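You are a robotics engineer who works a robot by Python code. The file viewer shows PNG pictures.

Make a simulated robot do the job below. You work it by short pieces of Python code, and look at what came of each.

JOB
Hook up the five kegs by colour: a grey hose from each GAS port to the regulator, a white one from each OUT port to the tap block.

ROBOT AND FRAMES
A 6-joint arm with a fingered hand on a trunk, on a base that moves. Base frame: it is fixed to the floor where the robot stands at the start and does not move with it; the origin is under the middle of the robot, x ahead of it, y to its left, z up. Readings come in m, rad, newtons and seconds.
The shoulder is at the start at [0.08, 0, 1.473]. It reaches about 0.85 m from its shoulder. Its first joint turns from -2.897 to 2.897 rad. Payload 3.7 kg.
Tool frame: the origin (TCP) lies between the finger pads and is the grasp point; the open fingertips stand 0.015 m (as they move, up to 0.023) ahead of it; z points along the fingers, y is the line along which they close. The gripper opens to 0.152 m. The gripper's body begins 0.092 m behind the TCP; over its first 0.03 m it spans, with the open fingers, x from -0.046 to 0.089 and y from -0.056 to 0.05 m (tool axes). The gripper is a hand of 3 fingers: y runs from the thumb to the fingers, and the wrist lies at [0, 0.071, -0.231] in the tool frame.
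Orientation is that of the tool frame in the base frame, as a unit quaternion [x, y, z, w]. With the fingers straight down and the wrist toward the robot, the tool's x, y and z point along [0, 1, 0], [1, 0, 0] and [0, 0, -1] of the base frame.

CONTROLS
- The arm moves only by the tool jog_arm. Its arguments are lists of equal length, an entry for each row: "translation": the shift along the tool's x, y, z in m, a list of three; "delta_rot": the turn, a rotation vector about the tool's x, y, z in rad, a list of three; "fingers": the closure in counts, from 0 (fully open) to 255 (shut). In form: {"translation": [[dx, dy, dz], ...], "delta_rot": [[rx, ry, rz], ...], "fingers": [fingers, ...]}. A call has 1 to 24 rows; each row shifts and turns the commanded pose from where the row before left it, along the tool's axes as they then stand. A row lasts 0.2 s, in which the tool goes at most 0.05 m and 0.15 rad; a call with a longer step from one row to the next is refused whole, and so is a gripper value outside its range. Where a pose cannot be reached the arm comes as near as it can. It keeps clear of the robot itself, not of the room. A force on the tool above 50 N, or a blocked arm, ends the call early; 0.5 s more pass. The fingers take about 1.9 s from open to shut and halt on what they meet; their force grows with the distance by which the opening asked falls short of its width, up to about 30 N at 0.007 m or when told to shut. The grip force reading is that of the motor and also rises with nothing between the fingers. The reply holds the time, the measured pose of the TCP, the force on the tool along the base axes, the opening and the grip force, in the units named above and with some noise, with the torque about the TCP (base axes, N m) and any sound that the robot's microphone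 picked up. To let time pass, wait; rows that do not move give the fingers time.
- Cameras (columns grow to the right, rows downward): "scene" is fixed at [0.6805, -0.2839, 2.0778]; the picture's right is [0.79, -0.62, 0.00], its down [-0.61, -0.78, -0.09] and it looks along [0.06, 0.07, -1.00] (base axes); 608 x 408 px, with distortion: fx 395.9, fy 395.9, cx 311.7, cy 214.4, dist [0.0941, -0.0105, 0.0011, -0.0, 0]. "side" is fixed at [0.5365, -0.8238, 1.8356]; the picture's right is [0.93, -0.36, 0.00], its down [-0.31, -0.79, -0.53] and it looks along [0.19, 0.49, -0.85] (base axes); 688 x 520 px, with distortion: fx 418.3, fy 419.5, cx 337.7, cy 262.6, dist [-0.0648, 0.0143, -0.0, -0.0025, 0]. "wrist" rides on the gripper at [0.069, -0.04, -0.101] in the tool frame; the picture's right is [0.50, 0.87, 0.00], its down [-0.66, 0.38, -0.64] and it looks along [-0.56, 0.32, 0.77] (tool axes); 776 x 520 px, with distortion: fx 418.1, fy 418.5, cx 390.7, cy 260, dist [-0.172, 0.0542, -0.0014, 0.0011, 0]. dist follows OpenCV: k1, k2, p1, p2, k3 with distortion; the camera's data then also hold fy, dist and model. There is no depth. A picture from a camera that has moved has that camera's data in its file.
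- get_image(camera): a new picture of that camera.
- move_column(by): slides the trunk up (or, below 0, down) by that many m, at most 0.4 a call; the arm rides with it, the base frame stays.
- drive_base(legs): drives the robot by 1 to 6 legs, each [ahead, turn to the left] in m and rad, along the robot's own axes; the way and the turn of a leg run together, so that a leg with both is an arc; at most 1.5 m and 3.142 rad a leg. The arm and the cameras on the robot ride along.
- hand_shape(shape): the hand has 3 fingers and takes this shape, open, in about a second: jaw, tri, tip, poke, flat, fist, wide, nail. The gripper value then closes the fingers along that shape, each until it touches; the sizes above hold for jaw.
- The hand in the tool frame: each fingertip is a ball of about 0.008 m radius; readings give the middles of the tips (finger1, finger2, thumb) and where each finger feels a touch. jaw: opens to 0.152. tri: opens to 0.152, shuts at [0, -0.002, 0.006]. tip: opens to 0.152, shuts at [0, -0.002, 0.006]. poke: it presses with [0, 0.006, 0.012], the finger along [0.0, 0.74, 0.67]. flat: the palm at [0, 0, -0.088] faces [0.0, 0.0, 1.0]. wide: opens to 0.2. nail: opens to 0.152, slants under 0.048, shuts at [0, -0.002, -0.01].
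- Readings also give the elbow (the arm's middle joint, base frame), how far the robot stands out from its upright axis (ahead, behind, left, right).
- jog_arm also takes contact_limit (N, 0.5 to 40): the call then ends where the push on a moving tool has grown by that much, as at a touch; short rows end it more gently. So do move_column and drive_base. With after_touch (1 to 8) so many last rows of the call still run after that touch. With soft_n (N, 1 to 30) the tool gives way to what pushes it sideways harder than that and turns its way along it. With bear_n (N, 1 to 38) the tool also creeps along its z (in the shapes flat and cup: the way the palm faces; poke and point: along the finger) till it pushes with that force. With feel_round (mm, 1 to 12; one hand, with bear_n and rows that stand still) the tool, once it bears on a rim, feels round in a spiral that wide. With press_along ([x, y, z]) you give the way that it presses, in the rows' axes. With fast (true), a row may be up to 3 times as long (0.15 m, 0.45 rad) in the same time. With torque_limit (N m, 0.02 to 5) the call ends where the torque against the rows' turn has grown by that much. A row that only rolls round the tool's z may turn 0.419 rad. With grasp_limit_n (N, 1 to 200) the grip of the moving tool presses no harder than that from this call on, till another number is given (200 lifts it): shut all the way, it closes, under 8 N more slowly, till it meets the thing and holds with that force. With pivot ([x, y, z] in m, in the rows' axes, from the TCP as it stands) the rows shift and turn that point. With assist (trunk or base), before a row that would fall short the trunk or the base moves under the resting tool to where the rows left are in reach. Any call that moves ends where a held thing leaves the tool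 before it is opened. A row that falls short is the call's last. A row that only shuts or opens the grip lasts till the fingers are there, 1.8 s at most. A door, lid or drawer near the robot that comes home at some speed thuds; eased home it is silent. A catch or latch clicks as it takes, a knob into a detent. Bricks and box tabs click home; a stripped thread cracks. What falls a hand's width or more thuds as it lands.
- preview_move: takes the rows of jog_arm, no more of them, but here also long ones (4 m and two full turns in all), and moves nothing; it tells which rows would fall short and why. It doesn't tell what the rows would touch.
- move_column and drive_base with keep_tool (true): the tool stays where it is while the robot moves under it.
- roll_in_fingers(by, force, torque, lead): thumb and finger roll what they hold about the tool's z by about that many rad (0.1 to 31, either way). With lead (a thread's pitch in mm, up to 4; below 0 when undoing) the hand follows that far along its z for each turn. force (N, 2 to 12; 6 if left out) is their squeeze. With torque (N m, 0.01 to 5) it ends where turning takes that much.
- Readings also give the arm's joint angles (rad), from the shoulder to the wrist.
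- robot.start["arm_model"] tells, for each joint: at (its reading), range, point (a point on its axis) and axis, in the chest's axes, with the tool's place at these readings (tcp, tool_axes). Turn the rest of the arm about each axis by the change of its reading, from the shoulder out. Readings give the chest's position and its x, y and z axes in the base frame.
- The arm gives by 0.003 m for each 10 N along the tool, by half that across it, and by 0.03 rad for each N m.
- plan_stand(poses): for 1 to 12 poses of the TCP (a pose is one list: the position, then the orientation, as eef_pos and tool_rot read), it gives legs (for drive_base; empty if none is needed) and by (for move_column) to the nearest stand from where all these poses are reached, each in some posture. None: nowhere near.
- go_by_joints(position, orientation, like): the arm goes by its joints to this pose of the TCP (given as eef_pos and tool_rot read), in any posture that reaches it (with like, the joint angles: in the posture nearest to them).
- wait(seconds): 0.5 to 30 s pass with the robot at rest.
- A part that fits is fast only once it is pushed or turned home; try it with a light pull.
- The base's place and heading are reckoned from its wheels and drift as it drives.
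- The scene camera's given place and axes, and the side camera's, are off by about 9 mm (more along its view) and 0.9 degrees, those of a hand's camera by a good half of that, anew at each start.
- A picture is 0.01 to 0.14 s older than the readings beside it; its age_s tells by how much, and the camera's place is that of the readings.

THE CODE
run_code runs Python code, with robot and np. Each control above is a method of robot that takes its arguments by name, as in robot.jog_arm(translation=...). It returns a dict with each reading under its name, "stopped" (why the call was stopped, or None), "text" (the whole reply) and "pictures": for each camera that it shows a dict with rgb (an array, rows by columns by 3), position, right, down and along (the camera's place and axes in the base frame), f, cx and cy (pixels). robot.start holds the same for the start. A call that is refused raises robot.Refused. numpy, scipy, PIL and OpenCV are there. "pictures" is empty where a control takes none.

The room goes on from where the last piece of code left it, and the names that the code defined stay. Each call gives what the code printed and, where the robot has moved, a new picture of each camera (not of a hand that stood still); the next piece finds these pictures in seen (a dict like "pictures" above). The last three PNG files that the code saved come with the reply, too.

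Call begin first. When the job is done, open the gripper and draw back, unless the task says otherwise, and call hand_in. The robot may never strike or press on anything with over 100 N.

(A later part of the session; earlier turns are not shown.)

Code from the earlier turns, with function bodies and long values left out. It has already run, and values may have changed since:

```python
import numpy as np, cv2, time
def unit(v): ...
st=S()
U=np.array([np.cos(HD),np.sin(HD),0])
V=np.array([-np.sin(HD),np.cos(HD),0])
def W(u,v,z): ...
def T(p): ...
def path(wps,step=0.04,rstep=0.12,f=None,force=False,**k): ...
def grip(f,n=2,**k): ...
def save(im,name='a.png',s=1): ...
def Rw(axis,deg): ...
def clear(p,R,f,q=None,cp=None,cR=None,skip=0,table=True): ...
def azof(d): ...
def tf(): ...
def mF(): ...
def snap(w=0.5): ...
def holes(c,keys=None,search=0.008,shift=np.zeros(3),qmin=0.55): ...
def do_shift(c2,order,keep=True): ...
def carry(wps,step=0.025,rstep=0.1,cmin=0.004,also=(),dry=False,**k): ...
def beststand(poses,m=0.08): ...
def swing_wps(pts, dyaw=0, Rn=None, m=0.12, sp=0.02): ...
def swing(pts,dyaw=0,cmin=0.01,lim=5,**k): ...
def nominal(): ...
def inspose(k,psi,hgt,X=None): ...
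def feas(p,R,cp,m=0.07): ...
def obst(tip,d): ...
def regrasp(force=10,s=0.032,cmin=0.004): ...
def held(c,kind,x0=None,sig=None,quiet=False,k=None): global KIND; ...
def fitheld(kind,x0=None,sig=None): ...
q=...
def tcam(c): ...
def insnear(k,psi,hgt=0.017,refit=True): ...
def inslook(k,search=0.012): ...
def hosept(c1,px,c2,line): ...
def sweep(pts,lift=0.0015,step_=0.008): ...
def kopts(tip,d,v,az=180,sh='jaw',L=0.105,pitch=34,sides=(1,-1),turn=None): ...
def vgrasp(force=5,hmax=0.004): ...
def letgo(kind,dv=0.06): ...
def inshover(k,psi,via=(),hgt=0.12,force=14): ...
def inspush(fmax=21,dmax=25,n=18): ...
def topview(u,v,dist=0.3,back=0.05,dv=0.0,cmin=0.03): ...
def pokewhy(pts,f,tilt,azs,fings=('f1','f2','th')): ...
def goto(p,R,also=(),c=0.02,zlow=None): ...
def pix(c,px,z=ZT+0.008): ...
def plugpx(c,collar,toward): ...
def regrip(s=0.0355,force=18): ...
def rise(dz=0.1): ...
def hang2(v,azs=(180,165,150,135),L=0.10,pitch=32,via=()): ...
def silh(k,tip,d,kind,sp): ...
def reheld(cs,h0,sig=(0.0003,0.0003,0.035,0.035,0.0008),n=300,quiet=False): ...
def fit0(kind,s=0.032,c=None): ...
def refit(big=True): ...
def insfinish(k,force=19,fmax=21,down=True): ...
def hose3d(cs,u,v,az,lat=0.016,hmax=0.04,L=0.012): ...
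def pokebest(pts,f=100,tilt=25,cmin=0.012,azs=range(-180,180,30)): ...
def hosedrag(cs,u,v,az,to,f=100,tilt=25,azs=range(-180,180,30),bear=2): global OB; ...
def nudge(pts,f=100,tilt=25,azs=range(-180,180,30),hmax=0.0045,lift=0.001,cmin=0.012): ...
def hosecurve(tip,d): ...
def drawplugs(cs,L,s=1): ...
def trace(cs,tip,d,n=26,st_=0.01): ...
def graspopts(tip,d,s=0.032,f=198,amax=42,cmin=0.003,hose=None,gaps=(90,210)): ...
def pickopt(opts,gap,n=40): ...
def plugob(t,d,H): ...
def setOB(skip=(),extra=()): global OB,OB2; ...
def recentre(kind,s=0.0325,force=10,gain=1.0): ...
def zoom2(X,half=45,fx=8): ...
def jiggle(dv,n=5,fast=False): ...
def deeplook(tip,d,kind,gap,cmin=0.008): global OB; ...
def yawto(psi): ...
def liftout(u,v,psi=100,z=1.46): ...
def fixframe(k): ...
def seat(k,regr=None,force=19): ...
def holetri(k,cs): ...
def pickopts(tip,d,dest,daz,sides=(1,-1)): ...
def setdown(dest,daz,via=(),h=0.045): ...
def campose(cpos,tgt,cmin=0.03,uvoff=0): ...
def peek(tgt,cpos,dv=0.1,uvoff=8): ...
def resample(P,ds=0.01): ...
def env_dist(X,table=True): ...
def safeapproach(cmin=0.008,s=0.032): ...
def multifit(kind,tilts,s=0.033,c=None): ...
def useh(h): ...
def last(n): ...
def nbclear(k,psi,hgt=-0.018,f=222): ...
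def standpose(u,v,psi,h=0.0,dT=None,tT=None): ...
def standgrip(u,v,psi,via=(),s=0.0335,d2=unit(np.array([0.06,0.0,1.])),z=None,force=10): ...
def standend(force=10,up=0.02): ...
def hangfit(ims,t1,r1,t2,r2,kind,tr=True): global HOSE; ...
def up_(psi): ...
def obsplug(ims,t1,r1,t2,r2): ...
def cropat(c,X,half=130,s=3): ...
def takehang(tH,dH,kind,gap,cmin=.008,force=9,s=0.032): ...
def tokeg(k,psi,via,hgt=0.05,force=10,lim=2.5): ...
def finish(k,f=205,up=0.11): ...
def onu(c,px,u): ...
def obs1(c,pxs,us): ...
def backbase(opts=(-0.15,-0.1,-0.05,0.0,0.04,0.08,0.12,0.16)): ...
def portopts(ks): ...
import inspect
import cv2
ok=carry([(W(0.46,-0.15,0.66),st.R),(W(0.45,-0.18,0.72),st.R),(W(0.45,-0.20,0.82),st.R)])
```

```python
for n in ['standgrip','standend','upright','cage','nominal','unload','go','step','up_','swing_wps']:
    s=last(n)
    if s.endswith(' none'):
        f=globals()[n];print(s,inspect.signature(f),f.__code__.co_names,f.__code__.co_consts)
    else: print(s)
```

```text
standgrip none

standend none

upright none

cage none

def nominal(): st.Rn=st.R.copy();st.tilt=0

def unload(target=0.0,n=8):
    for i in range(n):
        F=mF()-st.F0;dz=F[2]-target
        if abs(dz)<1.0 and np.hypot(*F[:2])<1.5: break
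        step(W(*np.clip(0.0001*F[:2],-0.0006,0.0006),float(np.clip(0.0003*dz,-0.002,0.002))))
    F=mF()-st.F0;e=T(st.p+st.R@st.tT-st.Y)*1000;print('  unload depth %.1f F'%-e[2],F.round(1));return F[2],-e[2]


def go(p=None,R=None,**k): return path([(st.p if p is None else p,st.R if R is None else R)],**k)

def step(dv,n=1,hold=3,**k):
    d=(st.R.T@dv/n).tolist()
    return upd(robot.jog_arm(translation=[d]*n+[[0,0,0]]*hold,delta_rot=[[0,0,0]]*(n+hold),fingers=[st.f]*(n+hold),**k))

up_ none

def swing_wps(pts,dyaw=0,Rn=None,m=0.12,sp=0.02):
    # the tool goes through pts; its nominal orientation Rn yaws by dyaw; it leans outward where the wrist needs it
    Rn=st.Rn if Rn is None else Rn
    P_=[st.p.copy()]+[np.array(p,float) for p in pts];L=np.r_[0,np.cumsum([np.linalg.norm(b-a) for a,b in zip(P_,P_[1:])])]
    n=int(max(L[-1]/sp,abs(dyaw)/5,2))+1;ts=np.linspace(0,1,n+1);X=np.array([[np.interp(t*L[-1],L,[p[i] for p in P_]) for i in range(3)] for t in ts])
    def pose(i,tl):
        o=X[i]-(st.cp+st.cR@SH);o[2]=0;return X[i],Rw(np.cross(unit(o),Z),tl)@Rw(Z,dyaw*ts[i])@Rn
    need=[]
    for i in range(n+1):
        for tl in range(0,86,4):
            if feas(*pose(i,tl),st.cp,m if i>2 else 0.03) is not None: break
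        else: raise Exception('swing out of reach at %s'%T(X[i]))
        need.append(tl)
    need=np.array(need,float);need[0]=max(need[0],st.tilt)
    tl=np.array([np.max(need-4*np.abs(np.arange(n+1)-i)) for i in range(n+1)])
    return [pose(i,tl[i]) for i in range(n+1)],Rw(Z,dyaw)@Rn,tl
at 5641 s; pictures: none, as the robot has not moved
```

```python
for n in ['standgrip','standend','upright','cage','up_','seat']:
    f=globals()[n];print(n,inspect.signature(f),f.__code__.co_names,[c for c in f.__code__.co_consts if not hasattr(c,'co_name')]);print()
print(st.h)
```

```text
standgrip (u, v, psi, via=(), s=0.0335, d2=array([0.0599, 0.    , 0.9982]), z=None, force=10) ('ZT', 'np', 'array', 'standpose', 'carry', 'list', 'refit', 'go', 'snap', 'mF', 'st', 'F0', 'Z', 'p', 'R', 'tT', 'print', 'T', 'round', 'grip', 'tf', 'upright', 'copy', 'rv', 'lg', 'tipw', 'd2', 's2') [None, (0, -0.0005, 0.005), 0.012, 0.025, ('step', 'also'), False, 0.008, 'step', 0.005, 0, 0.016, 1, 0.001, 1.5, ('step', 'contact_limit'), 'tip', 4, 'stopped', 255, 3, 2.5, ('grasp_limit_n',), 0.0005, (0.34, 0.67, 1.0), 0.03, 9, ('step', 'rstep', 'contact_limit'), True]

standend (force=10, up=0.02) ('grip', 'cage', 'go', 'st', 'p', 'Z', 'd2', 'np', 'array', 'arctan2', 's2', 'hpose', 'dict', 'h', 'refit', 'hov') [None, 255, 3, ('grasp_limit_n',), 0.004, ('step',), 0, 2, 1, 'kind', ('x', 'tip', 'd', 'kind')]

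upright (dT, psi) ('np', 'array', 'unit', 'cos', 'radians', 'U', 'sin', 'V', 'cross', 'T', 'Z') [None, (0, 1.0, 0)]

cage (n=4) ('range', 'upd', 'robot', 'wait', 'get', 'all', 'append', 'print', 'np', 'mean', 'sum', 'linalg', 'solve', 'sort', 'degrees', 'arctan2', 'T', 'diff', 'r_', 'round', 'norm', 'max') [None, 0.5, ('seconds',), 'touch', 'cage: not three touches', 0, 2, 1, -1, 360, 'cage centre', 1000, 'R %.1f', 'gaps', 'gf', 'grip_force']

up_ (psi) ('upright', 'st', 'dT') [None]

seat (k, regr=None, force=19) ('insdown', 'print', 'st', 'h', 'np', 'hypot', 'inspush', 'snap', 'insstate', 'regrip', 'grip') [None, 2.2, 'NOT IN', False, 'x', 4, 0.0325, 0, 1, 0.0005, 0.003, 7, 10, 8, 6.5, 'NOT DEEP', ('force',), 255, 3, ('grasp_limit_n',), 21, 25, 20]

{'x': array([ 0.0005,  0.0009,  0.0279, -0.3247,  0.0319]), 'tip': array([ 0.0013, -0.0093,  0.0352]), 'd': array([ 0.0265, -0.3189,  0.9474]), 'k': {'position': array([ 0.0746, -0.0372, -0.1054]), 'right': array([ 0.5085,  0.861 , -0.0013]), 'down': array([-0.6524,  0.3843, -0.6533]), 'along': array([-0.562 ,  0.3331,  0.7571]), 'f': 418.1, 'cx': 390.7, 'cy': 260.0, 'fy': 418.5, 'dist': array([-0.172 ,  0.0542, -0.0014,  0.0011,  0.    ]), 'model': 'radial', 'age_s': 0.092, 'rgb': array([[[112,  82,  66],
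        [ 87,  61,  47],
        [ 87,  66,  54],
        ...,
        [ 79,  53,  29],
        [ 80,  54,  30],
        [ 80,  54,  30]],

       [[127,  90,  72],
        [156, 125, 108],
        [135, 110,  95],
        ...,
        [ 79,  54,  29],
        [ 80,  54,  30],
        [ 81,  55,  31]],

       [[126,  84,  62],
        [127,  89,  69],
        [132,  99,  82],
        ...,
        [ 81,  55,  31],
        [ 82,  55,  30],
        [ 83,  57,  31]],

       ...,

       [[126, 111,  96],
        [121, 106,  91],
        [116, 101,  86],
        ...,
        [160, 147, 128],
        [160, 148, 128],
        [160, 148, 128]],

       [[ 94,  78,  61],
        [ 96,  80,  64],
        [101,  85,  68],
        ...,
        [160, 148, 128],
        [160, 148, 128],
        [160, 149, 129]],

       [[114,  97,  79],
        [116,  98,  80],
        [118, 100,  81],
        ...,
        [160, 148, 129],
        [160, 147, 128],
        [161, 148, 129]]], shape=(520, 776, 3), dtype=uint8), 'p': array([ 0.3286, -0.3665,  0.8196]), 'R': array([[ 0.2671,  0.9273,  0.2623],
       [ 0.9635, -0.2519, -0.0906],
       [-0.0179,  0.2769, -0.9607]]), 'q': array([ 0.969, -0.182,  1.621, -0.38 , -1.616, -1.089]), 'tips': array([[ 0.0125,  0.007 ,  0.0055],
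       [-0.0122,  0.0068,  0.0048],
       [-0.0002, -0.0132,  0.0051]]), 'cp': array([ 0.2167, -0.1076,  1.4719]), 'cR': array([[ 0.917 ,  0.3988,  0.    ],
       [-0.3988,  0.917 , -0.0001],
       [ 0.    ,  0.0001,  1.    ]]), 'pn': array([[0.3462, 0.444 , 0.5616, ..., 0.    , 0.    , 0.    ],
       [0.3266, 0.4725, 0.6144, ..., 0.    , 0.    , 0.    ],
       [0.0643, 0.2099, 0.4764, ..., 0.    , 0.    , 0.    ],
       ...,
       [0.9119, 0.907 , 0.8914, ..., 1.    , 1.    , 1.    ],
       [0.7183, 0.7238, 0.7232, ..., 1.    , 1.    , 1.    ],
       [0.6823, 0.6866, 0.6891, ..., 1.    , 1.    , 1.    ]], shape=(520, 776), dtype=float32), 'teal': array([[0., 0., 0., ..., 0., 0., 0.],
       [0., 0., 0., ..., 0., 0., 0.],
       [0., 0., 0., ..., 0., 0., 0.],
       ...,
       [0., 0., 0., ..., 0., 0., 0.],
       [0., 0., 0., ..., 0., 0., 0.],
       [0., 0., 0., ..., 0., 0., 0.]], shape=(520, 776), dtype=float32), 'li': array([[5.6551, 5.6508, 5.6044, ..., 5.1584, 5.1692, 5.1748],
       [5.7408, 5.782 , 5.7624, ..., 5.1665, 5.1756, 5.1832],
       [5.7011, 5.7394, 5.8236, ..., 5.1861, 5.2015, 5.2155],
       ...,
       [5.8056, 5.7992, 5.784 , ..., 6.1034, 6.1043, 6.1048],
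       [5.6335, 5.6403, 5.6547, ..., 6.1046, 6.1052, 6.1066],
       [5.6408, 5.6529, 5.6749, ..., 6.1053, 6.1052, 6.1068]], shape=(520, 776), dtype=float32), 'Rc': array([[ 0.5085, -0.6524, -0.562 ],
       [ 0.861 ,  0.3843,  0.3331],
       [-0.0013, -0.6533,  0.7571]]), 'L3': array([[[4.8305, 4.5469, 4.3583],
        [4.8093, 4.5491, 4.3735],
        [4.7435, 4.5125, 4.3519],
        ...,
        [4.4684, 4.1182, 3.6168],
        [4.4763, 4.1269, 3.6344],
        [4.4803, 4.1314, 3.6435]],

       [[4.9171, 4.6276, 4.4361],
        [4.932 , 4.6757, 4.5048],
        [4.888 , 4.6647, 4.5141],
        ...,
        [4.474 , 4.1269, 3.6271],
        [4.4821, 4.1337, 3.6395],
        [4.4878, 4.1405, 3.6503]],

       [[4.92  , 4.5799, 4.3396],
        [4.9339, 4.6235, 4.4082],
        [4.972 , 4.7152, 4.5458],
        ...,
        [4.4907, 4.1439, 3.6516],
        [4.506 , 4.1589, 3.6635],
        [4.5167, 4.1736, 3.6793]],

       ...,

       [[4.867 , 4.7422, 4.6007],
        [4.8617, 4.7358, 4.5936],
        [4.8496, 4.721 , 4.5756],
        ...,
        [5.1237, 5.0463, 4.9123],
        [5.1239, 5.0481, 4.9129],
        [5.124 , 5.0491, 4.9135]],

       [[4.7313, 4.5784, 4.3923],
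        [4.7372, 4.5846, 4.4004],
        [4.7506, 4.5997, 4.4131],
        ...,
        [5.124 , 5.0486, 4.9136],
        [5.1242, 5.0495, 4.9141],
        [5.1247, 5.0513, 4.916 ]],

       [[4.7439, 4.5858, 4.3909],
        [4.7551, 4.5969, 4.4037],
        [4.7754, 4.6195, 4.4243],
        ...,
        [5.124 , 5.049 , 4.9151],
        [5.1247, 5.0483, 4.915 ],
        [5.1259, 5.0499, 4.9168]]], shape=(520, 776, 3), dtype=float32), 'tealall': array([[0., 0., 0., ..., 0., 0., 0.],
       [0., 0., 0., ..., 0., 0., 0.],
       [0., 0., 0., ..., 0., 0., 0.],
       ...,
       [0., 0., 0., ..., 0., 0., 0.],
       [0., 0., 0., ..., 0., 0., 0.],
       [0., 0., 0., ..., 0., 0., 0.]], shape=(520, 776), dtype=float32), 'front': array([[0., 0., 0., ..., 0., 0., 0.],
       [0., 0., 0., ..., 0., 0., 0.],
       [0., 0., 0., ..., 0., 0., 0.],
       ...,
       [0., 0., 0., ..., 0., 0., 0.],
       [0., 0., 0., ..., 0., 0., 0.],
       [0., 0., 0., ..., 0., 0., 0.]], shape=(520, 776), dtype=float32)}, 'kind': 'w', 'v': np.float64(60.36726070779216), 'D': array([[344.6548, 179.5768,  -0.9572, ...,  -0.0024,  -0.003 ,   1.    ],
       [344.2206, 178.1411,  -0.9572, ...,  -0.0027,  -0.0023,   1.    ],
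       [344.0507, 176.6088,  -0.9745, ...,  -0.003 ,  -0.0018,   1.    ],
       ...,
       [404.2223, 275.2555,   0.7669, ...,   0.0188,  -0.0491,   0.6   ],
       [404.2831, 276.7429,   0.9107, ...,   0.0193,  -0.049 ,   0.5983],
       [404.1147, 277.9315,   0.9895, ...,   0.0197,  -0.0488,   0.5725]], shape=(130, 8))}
at 5641 s; pictures: none, as the robot has not moved
```

```python
psi0=azof(st.R[:,1]);print(psi0)
ok=carry([(W(0.47,-0.22,0.88),st.R),(W(0.56,-0.24,0.89),st.R)],contact_limit=3)
print(ok,T(st.p),st.q.round(2))
ok=standgrip(0.62,-0.25,8,s=0.0325,d2=unit(np.array([0.0,0.03,1.0])),force=9)
print(ok)
c=snap();tf()
```

```text
8.69262532008446
  stand -> [ 0.037 -0.012  1.472]
True [ 0.5617 -0.2406  0.8903] [ 0.48  0.8   0.4  -0.25 -1.54 -0.56]
  stand -> [ 0.432 -0.008  1.472]
reheld: sc 51.8 rms 0.47 n 119 pin 27 centre 0.3 0.9 tilt 1.1 -15.0 s 32.5 moved [-0.4  1.8  1.1]
STOPPED: stopped in row 11: the force on the tool changed by as much as was asked; t
tip [ 0.6197 -0.2488  0.7795] [-0.4  0.4  0.4]
  f 255 r [14.1 13.3 14.3] z [6.5 6.8 5.5] open 0.0147 gf 2.8 touch [[0.0068, 0.0051, 0.005], [-0.0071, 0.0051, 0.0048], [0.0001, -0.0086, 0.0069]] F [-0.3  0.   1.5]
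0.34 [0.7 0.1 0.9] None
0.67 [-0.3 -0.   1.8] None
1.0 [0.6 0.2 2.4] None
  f 255 r [14.1 13.3 13.9] z [6.5 6.8 6.2] open 0.0145 gf 2.3 touch [[0.007, 0.0047, 0.005], [-0.0062, 0.0048, 0.005], [0.0001, -0.0073, 0.0074]] F [ 0.2 -0.1  2.6]
True
  f 255 r [14.1 13.3 14.3] z [6.5 6.8 5.1] open 0.0146 gf 2.8 touch [[0.007, 0.0046, 0.0053], [-0.006, 0.0049, 0.0047], [0.0002, -0.007, 0.0062]] F [ 0.5 -0.1  2.8]
at 5671 s; pictures: scene, wrist, side
```

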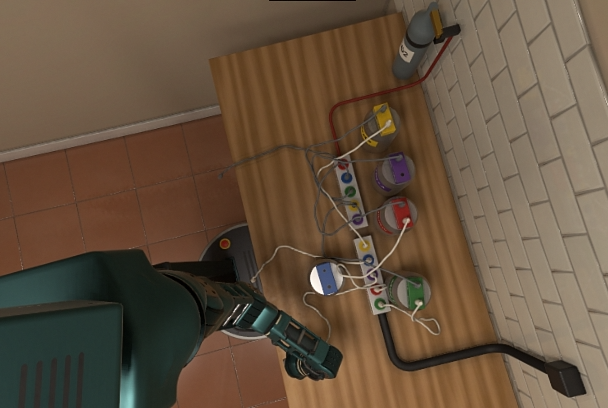

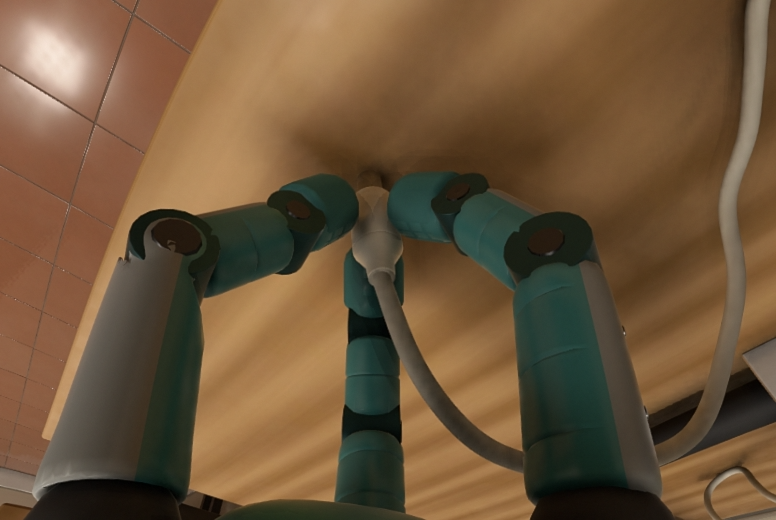

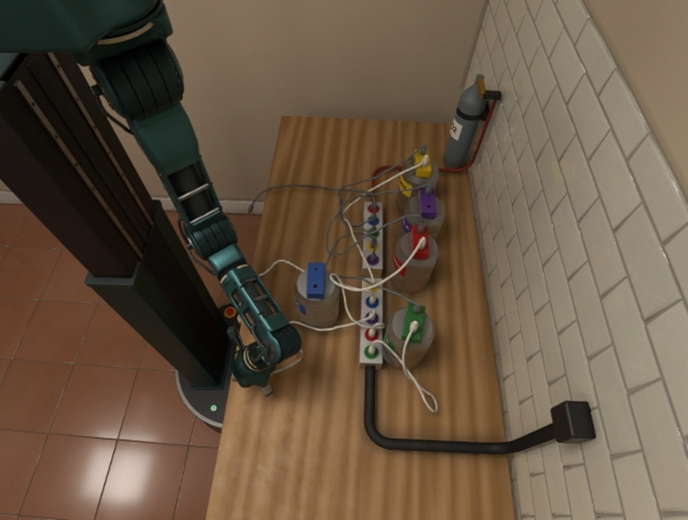

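```python
standend(force=9,up=0.04)
print(T(st.p),T(st.cp))
```

```text
cage centre [0.4 1. ] R 7.6 gaps [121. 118. 121.] gf 8.5
reheld: sc 53.4 rms 0.54 n 127 pin 34 centre 0.3 0.9 tilt 0.8 -9.4 s 31.3 moved [-0.1  0.   0.1]
cage centre [0.3 0.7] R 7.9 gaps [123. 113. 123.] gf 9.8
[ 0.6187 -0.2488  0.8565] [ 0.4322 -0.008   1.4718]
at 5679 s; pictures: scene, wrist, side
```

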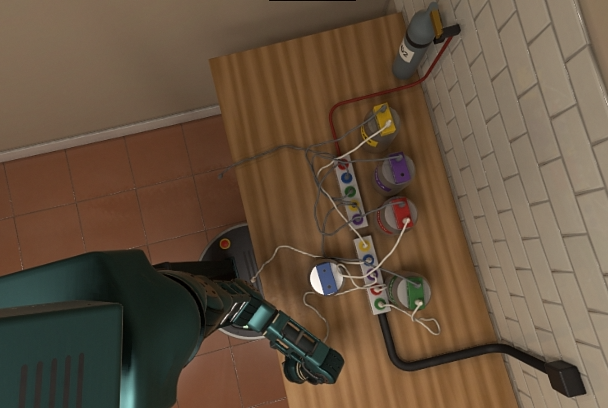

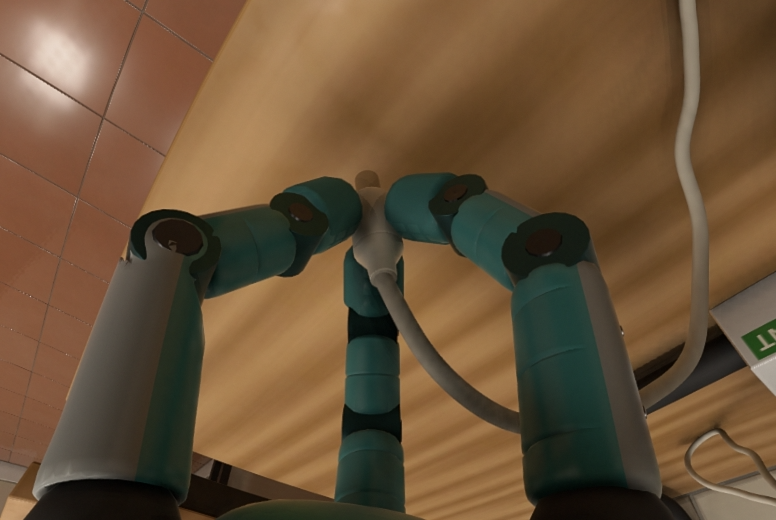

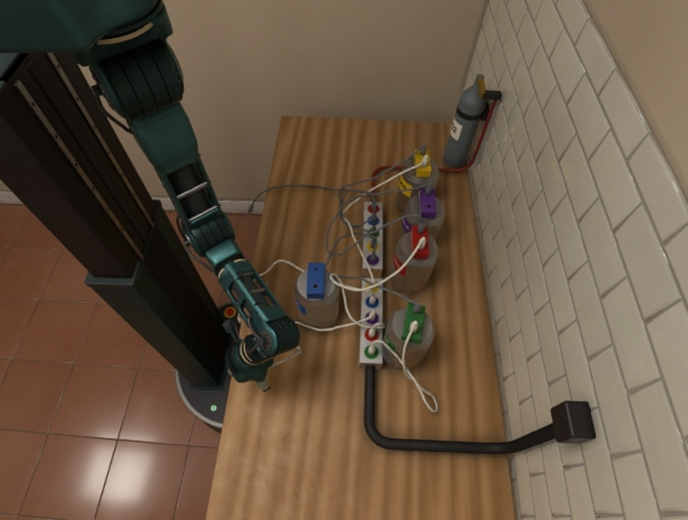

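```python
for psi in list(range(-170,-120,5))+[90,100,110]:
    ps=[inspose('P2',psi,h_) for h_ in (0.05,0.0,-0.03)]
    b=beststand(ps,0.08)
    print(psi,'nb',[(float(a),k) for a,k in nbclear('P2',psi)],'clear %.0f'%(1000*clear(*inspose('P2',psi,-0.018),222)[0]),None if b is None else (round(float(b[0]),2),T(b[1]).round(2)))
```

```text
-170 nb [(8.2, 'P1'), (31.9, 'R1')] clear -1 None
-165 nb [(10.4, 'P1'), (33.3, 'R1')] clear -1 None
-160 nb [(12.6, 'P1'), (35.2, 'R1')] clear -1 None
-155 nb [(14.9, 'P1'), (37.6, 'R1')] clear -1 None
-150 nb [(17.3, 'P1'), (40.4, 'R1')] clear -1 None
-145 nb [(18.4, 'P1'), (42.9, 'R1')] clear -1 (0.12, array([ 0.44, -0.01,  1.47]))
-140 nb [(15.6, 'P1'), (45.4, 'R1')] clear -1 (0.21, array([ 0.44, -0.01,  1.47]))
-135 nb [(12.8, 'P1'), (48.1, 'R1')] clear -1 (0.29, array([ 0.44, -0.01,  1.47]))
-130 nb [(10.0, 'P1'), (50.9, 'R1')] clear -1 (0.3, array([ 0.44, -0.01,  1.47]))
-125 nb [(7.2, 'P1'), (53.1, 'R1')] clear -1 (0.3, array([ 0.44, -0.01,  1.47]))
90 nb [(22.8, 'R1'), (22.9, 'P1')] clear -1 None
100 nb [(19.7, 'P1'), (31.0, 'R1')] clear -1 None
110 nb [(15.0, 'P1'), (40.1, 'R1')] clear -1 (0.17, array([ 0.44, -0.01,  1.47]))
at 5679 s; pictures: none, as the robot has not moved
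```

```python
psi=-138
ok=carry([(W(0.58,-0.25,0.92),st.R),(W(0.55,-0.25,0.96),st.R)],contact_limit=3)
nominal();backbase()
print(yawto(psi))
ok=swing([W(0.59,-0.25,1.02),W(0.68,-0.23,1.12)],dyaw=yawto(psi),lim=3)
if ok: h=refit()
```

```text
stand -> [ 0.499 -0.008  1.47 ]
base [ 0.499 -0.008  1.47 ]
-146
Traceback (most recent call last):
  File "code441", line 5, in <module>
    ok=swing([W(0.59,-0.25,1.02),W(0.68,-0.23,1.12)],dyaw=yawto(psi),lim=3)
Exception: swing out of reach at [ 0.5501 -0.2491  0.9606]
at 5688 s; pictures: scene, wrist, side
```

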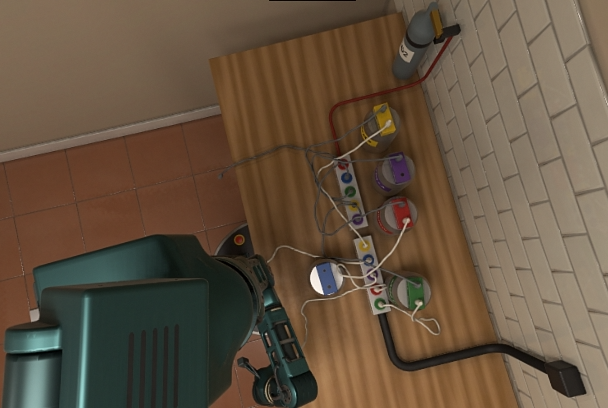

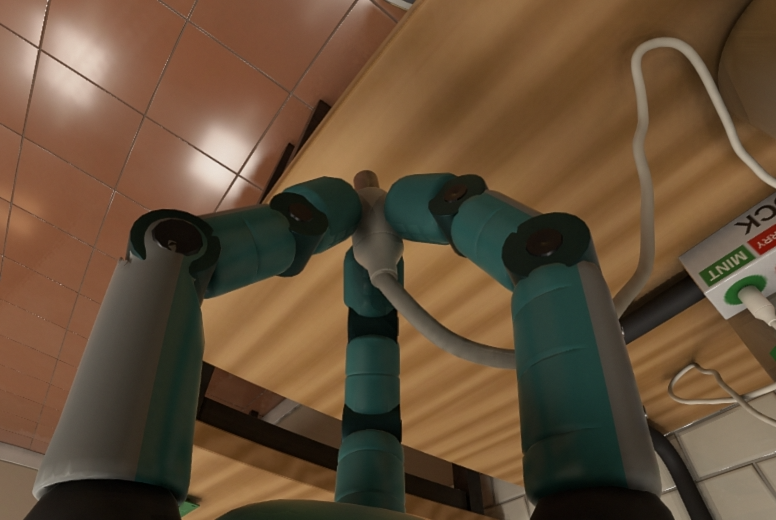

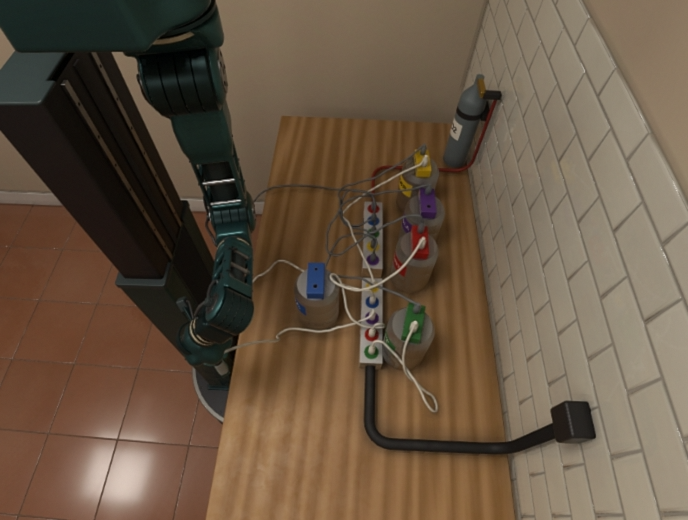

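```python
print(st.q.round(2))
print(last('feas'));print(last('do_shift'))
for tl in (0,10,20,30,40):
    R=Rw(V,-tl)@st.R
    print(tl,T(R[:,2]).round(2),[ (u,None if (q:=feas(st.p,R,st.cp+(u-T(st.cp)[0])*U,0.03)) is None else round(float(q[4]),2)) for u in (0.5,0.45,0.4,0.35,0.3,0.25,0.2,0.15,0.1,0.05,0.0)])
```

```text
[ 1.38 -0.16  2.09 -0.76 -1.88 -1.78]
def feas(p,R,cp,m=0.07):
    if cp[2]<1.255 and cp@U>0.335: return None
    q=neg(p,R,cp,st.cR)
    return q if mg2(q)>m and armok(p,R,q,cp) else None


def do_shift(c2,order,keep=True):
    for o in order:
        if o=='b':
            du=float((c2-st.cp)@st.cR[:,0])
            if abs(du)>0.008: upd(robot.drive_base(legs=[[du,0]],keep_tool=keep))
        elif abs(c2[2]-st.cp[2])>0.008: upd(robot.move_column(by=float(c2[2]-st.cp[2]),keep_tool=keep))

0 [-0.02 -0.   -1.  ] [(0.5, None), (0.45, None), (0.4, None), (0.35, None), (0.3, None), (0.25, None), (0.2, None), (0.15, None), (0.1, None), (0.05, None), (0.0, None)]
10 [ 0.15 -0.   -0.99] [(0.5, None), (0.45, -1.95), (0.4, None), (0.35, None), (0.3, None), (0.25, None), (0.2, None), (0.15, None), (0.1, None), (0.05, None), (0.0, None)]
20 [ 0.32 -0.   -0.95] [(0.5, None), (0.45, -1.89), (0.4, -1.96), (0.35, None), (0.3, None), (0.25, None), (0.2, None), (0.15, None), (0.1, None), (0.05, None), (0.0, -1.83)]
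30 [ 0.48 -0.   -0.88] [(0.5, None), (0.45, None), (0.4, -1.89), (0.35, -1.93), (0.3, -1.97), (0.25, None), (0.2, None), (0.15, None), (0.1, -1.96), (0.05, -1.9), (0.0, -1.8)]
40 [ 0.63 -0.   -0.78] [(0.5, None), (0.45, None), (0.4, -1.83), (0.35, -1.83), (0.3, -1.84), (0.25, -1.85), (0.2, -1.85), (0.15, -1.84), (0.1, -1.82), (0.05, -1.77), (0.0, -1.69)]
at 5688 s; pictures: none, as the robot has not moved
```

```python
for P_ in [(0.62,-0.25,0.87),(0.62,-0.25,0.92),(0.60,-0.28,0.90)]:
  for tl in (0,15,30):
    R=Rw(V,-tl)@st.R
    print(P_,tl,[ (None if (q:=feas(W(*P_),R,st.cp+(u-T(st.cp)[0])*U,0.05)) is None else round(float(q[4]),2)) for u in (0.5,0.45,0.4,0.35,0.3,0.25,0.2,0.15,0.1,0.05,0.0)])
```

```text
(0.62, -0.25, 0.87) 0 [-1.8, -1.9, None, None, None, -1.94, -1.76, None, None, None, None]
(0.62, -0.25, 0.87) 15 [-1.64, -1.73, -1.8, -1.85, -1.87, -1.85, -1.8, -1.68, None, None, None]
(0.62, -0.25, 0.87) 30 [-1.52, -1.56, -1.61, -1.64, -1.66, -1.67, -1.64, -1.59, -1.47, None, None]
(0.62, -0.25, 0.92) 0 [-1.95, None, None, None, None, None, None, None, None, None, None]
(0.62, -0.25, 0.92) 15 [-1.81, -1.9, None, None, None, None, None, -1.92, -1.74, None, None]
(0.62, -0.25, 0.92) 30 [-1.71, -1.75, -1.79, -1.83, -1.85, -1.85, -1.83, -1.79, -1.71, -1.55, None]
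(0.6, -0.28, 0.9) 0 [-1.81, -1.91, None, None, None, None, -1.93, None, None, None, None]
(0.6, -0.28, 0.9) 15 [-1.7, -1.78, -1.85, -1.9, -1.92, -1.92, -1.89, -1.81, -1.58, None, None]
(0.6, -0.28, 0.9) 30 [-1.62, -1.66, -1.7, -1.73, -1.75, -1.75, -1.74, -1.69, -1.61, -1.43, None]
at 5688 s; pictures: none, as the robot has not moved
```

```python
R0=st.R.copy();R1=Rw(V,-25)@R0
print(clear(W(0.62,-0.26,0.89),R1,255))
r=path([(W(0.59,-0.26,0.91),Rw(V,-8)@R0),(W(0.62,-0.26,0.89),R1)],step=0.02,rstep=0.08,contact_limit=3)
print(r['stopped'],T(st.p),st.q.round(2))
if not r['stopped']:
    do_shift(st.cp+(0.12-T(st.cp)[0])*U,'b')
    print(T(st.p),T(st.cp),st.q.round(2))
    st.Rn=R0;st.tilt=25
    wp,Rn,tl=swing_wps([W(0.62,-0.25,1.0),W(0.68,-0.23,1.12)],-146);print(tl)
```

```text
(np.float64(0.09221088307977719), 'table', 14)
None [ 0.6206 -0.2584  0.8907] [ 1.53 -0.16  1.87 -0.28 -1.63 -1.67]
[ 0.6245 -0.2606  0.8914] [ 0.1245 -0.0126  1.4719] [ 0.56  0.54  0.92 -0.22 -1.64 -0.66]
[25. 21. 17. 20. 24. 28. 32. 36. 36. 40. 40. 44. 44. 44. 44. 44. 44. 40. 40. 40. 36. 32. 32. 28. 24. 20. 16. 12.  8.  4.  0.]
at 5701 s; pictures: scene, wrist, side
```

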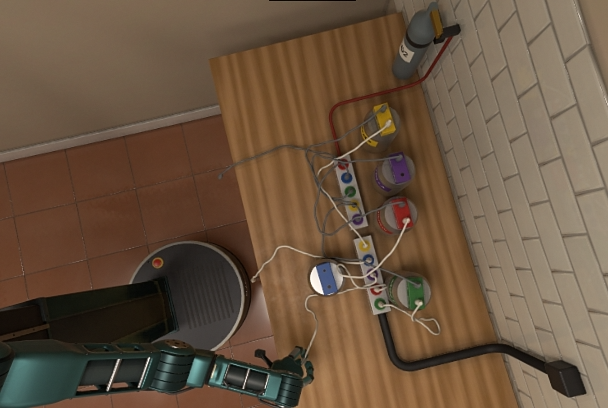

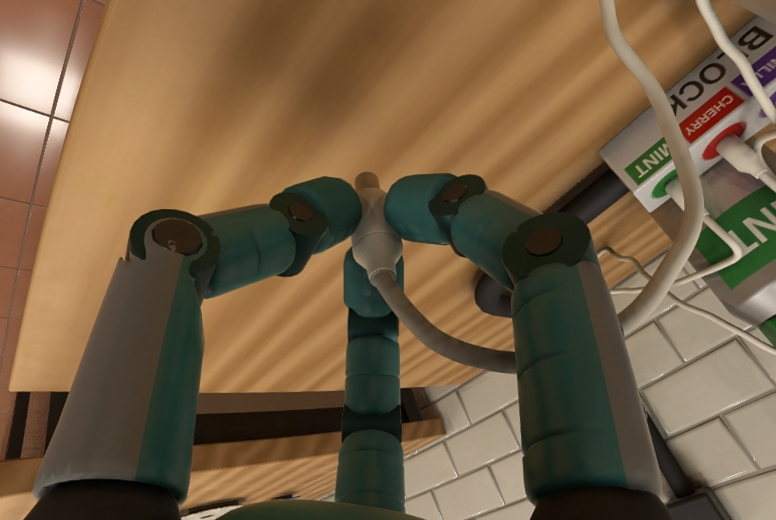

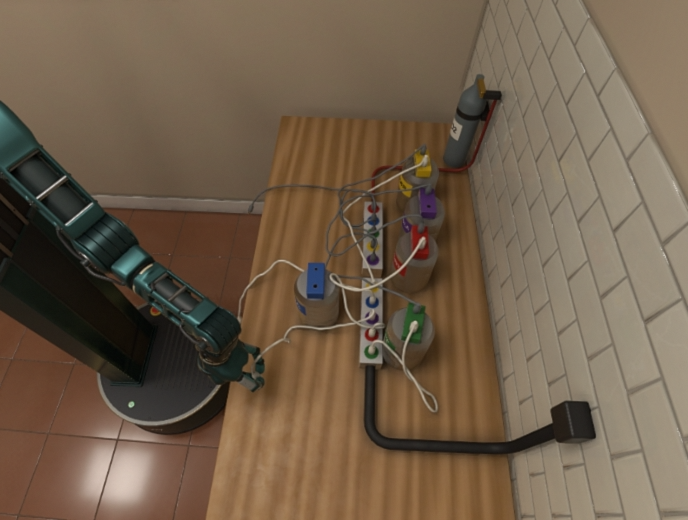

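```python
ok=swing([W(0.62,-0.25,1.0),W(0.68,-0.23,1.12)],dyaw=-146,lim=3)
if ok: h=refit()
```

```text
swing end [ 0.68 -0.23  1.12] tilt 0.0 q [ 0.58  0.74  1.38  0.71 -1.81  2.13] F [-0.3  0.1  0. ]
reheld: sc 61.7 rms 0.61 n 110 pin 27 centre 0.5 0.5 tilt -2.6 -8.4 s 31.2 moved [-0.1  0.   0.3]
at 5714 s; pictures: scene, wrist, side
```

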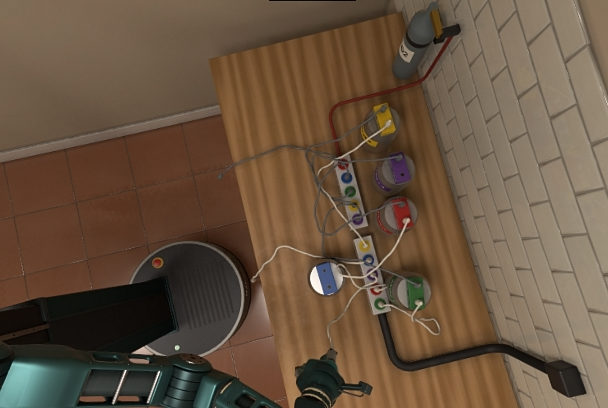

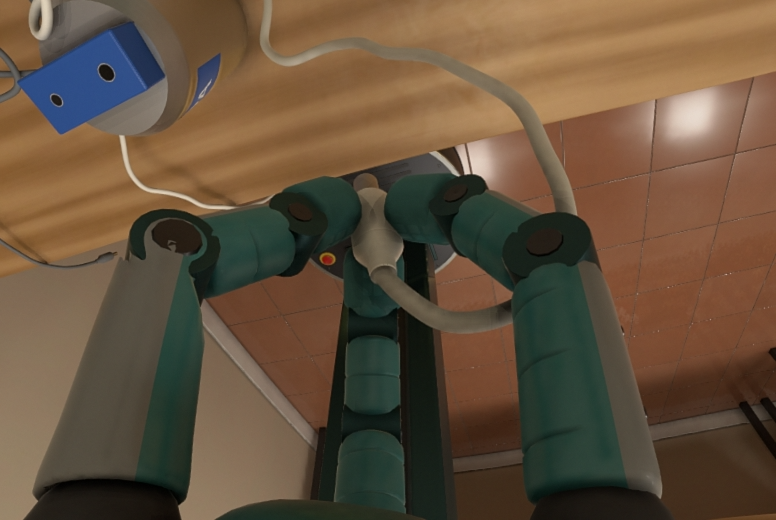

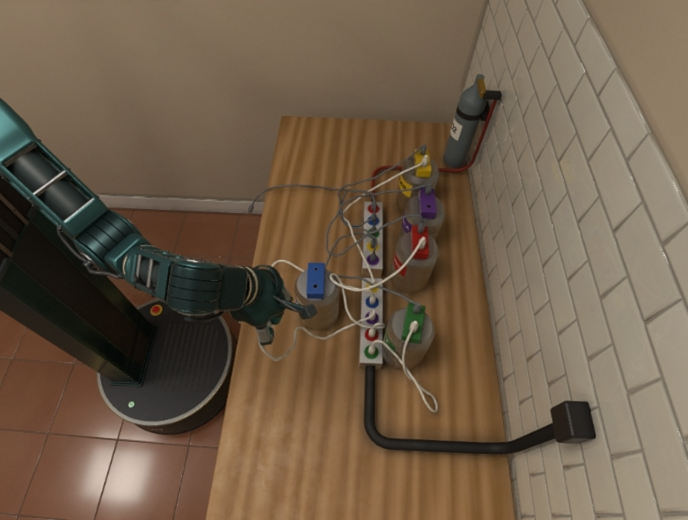

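```python
psi=-138
ok=carry([(W(0.78,-0.20,1.18),up_(psi)),(W(0.87,-0.13,1.22),up_(psi)),(W(0.93,-0.02,1.21),up_(psi))],contact_limit=2.5)
print(ok,T(st.p),mF())
c=snap();h=refit()
save(cropat(robot.get_image(camera='side')['pictures']['side'],W(0.87,-0.05,0.98),half=110,s=4),'a.png')
```

```text
stand -> [ 0.16  -0.012  1.473]
  stand -> [ 0.238 -0.01   1.472]
True [ 0.9291 -0.0215  1.2094] [-0.5789  0.07    0.    ]
reheld: sc 64.1 rms 0.51 n 115 pin 27 centre 0.1 0.7 tilt -0.9 -8.6 s 31.8 moved [-0.  0.  0.]
at 5738 s; pictures: scene, wrist, side, a.png
```

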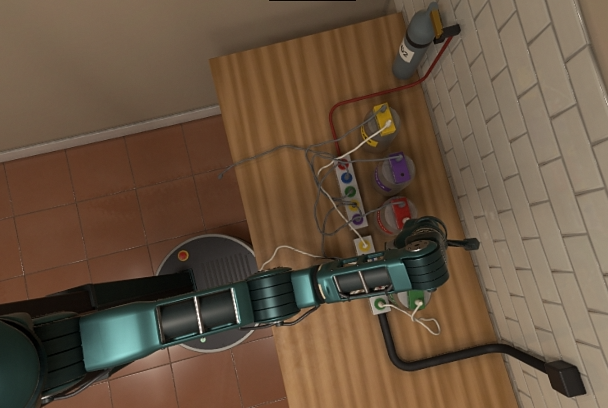

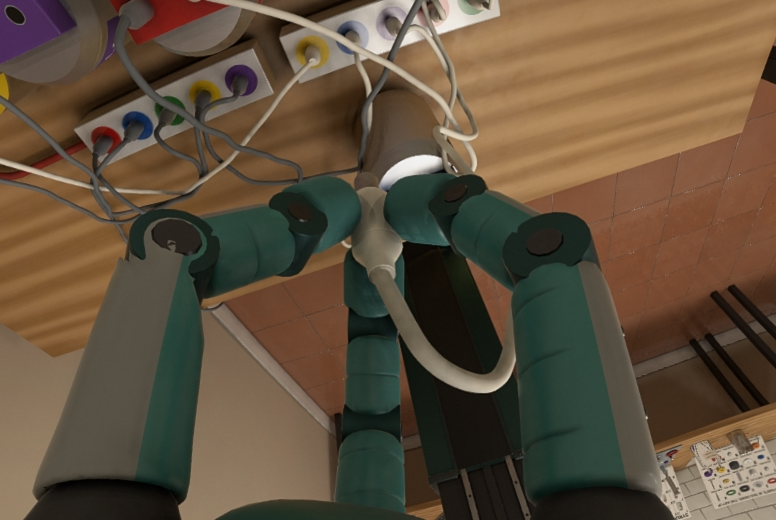

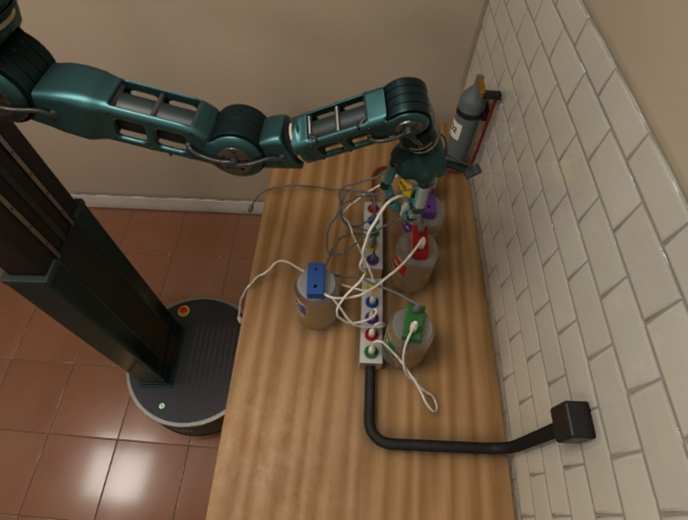

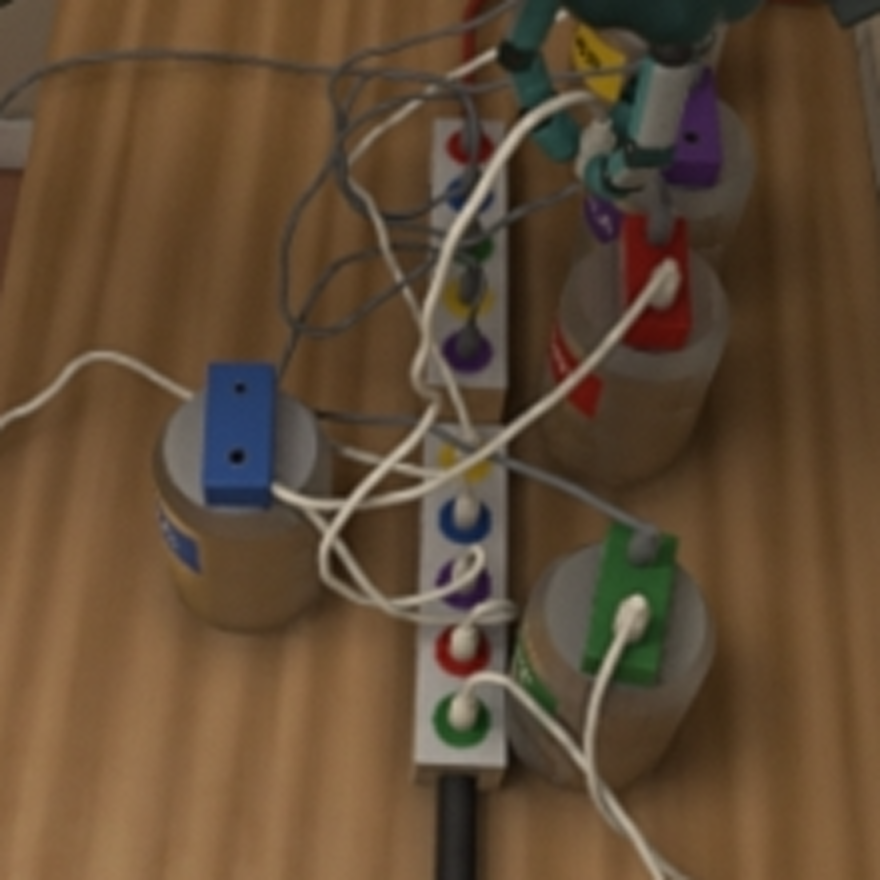

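```python
im=tokeg('P2',psi,[(W(0.96,0.07,1.17),up_(psi)),(W(1.0,0.15,1.12),up_(psi))])
```

```text
stand -> [ 0.317 -0.01   1.473]
  stand -> [ 0.44  -0.009  1.472]
carried True pull [ 0.1 -0.3  0.2] [1.035 0.185 1.062]
  f 255 r [13.1 14.5 13.3] z [4.6 4.8 5.4] open 0.015 gf 8.8 touch [[0.0061, 0.0046, 0.0054], [-0.007, 0.0054, 0.0056], [-0.0012, -0.007, 0.0066]] F [-0.   0.  -0.4]
reheld: sc 66.6 rms 0.55 n 127 pin 30 centre 0.0 0.7 tilt 0.1 -10.9 s 31.9 moved [ 0. -0. -0.]
reheld: sc 65.1 rms 0.59 n 125 pin 31 centre 0.0 0.5 tilt 0.1 -10.4 s 31.9 moved [-0.   0.2  0. ]
hole q 0.52 off nominal [-2.8 -6.4  0. ] tip-hole [ 3.2  6.8 28.6]
reheld: sc 65.0 rms 0.51 n 123 pin 29 centre -0.0 0.5 tilt 0.6 -9.5 s 32.0 moved [0.2 0.4 0.2]
hole q 0.45 off nominal [-3.5 -6.   0. ] tip-hole [ 0.5 -0.4 17.8]
at 5768 s; pictures: scene, wrist, side
```

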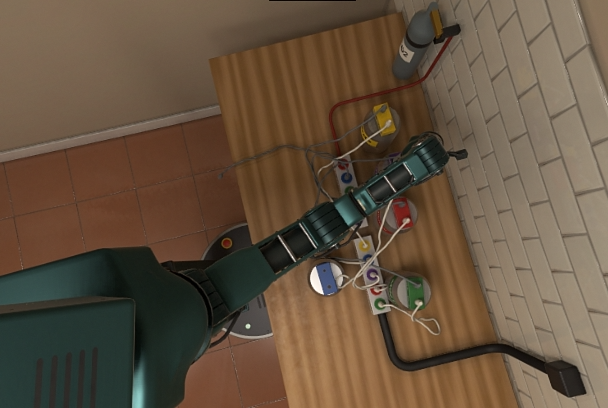

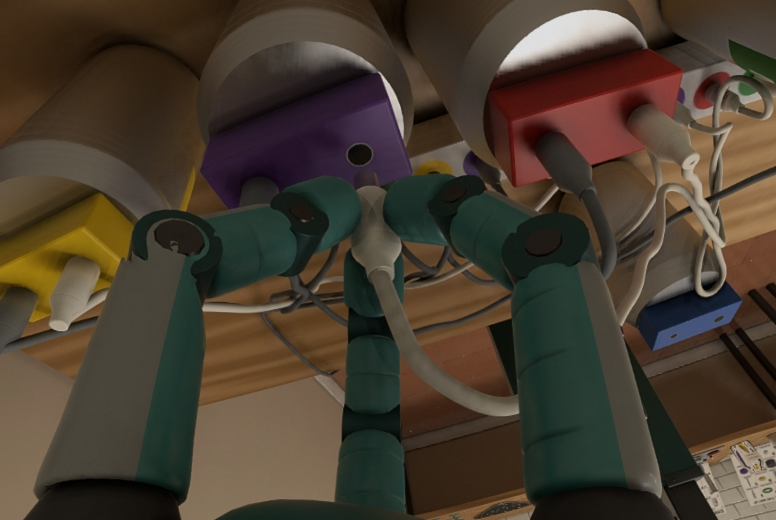

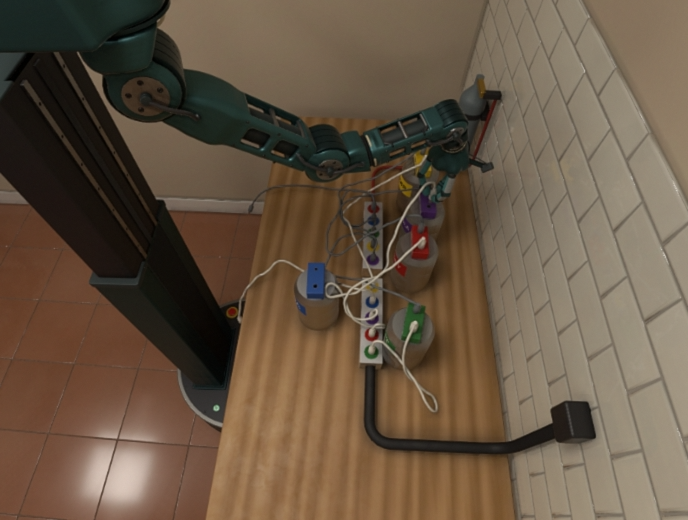

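```python
save(im,'a.png')
```

```text
at 5768 s; pictures: a.png
```

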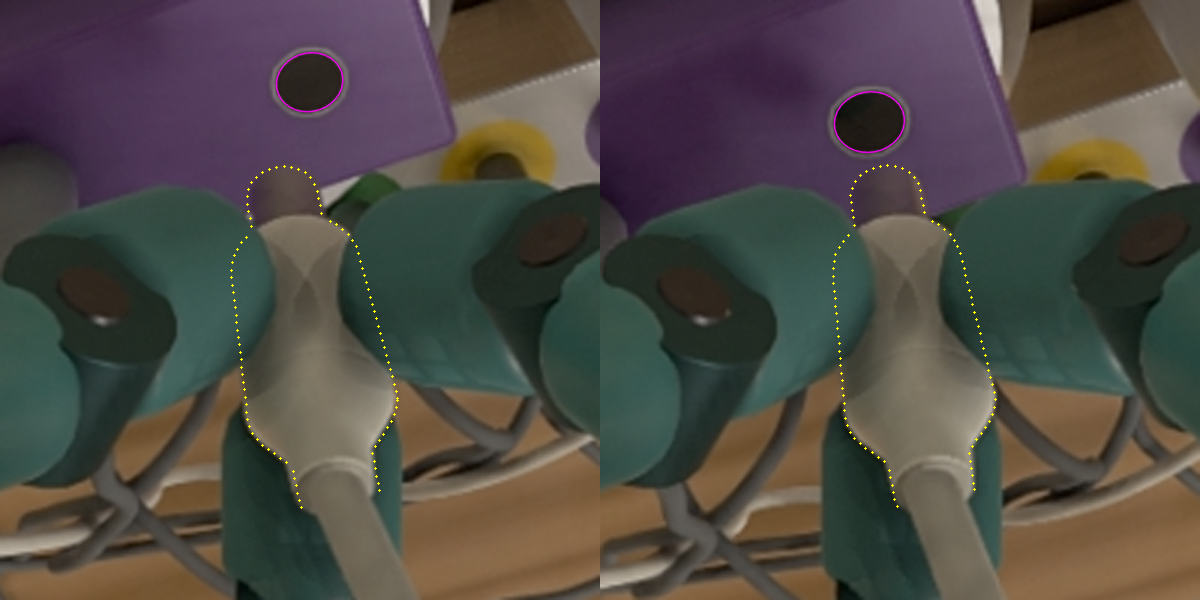

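```python
finish('P2',f=212)
```

```text
left [0.7 0.1 0.8]
STOPPED: stopped in row 8: the force on the tool changed by as much as was asked; th
tip-hole [ 0.1 -0.3 -4.4] F [0.3 0.  0.7] touch [[5.8, 4.6, 5.1], [-7.3, 4.0, 4.6], [-1.1, -7.0, 6.4]]
5.7:2(1) 6.8:4(1) 9.7:3(0) 10.0:3(1)
tip-hole [-0.3  0.5 -9.7] F [0.9 0.3 3.4] touch [[5.4, 5.2, 5.2], [-6.3, 4.5, 5.3], [-1.0, -7.6, 4.9]]
  unload depth 8.9 F [0.  0.5 0.6]
tip-hole [ 0.8 -0.9 -9.7] F [2.2 0.9 0.3] touch [[5.4, 4.0, 4.7], [-8.9, 6.2, 5.0], [-1.5, -5.7, 6.8]]
  >> heard: snap
9.3:0(3) 9.7:3(2) 11.5:6(2) 11.7:7(2) 12.7:8(1) 12.8:10(1) 15.3:12(1) 13.4:12(1) 17.3:10(1) 18.2:11(1) 18.4:12(1) 18.7:15(0)
tip-hole [  2.1  -1.1 -18.9] F [ 0.5  0.1 15.1] touch [[4.9, 4.5, 4.8], [-9.2, 4.5, 4.9], [-1.4, -5.9, 6.5]]
seated True
  unload depth 17.9 F [ 0.7 -0.2  0.9]
  unload depth 17.0 F [-0.8 -0.2 -3. ]
  unload depth 17.1 F [-0.5 -0.2  0. ]
pull test ok ['G1', 'G2', 'P1', 'P2', 'R1', 'R2', 'Rblue', 'Rgreen', 'Rpurple', 'Rred', 'Ryellow', 'Tblue', 'Tgreen', 'Tpurple', 'Tred', 'Tyellow', 'Y1', 'Y2']
at 5832 s; pictures: scene, wrist, side
```

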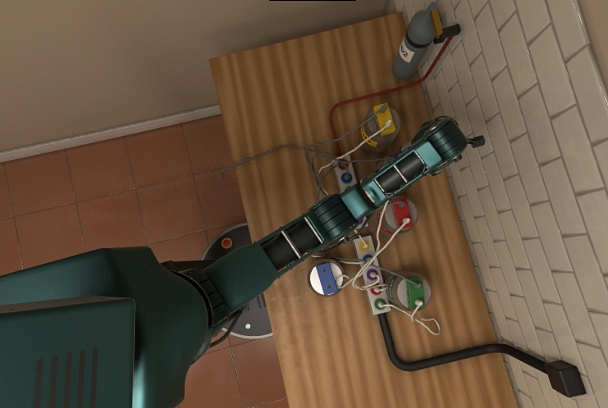

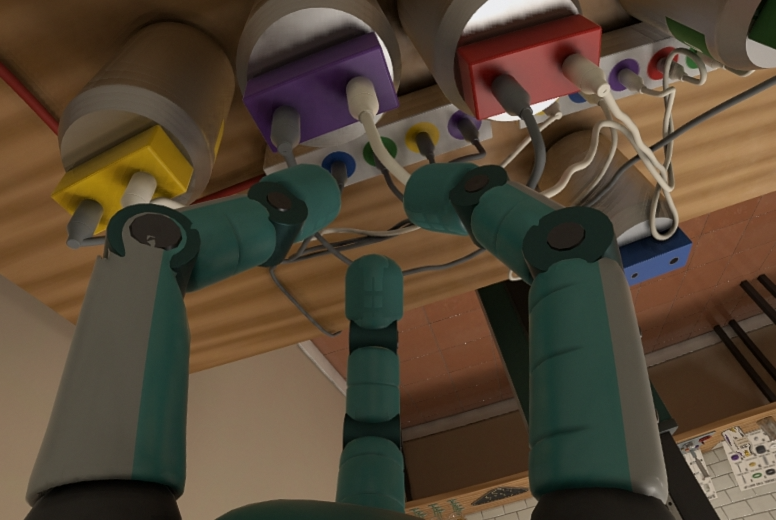

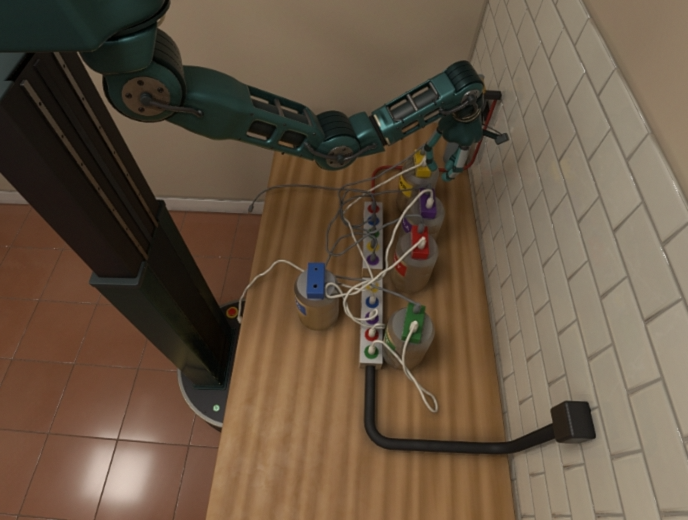

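```python
print(T(st.p),clear(st.p,st.R,st.f))
ok=carry([(st.p+W(-0.03,0,0.04),st.R),(st.p+W(-0.10,-0.04,0.06),st.R)],contact_limit=4);print(ok,T(st.p))
grip(0,3)
cs=[topview(0.80,0.0,dist=0.52,back=0.10),topview(0.78,0.25,dist=0.50,back=0.10,dv=-0.08)]
print([{k:T(v[0]).round(4) for k,v in holes(c,search=0.02).items()} for c in cs])
save(cv2.resize(cs[0]['rgb'],None,fx=2,fy=2,interpolation=cv2.INTER_CUBIC),'a.png')
save(cv2.resize(cs[1]['rgb'],None,fx=2,fy=2,interpolation=cv2.INTER_CUBIC),'b.png')
```

```text
[1.0461 0.1913 1.1094] (np.float64(0.056527262708014024), 'wall', 23)
  stand -> [ 0.397 -0.003  1.472]
True [0.9472 0.1505 1.1688]
  stand -> [ 0.161 -0.004  1.471]
[{'B1': array([ 0.7561, -0.0181,  0.9755]), 'B2': array([ 0.7574, -0.064 ,  0.9758])}, {'B2': array([ 0.7578, -0.0641,  0.9758])}]
at 5851 s; pictures: scene, wrist, side, a.png, b.png
```

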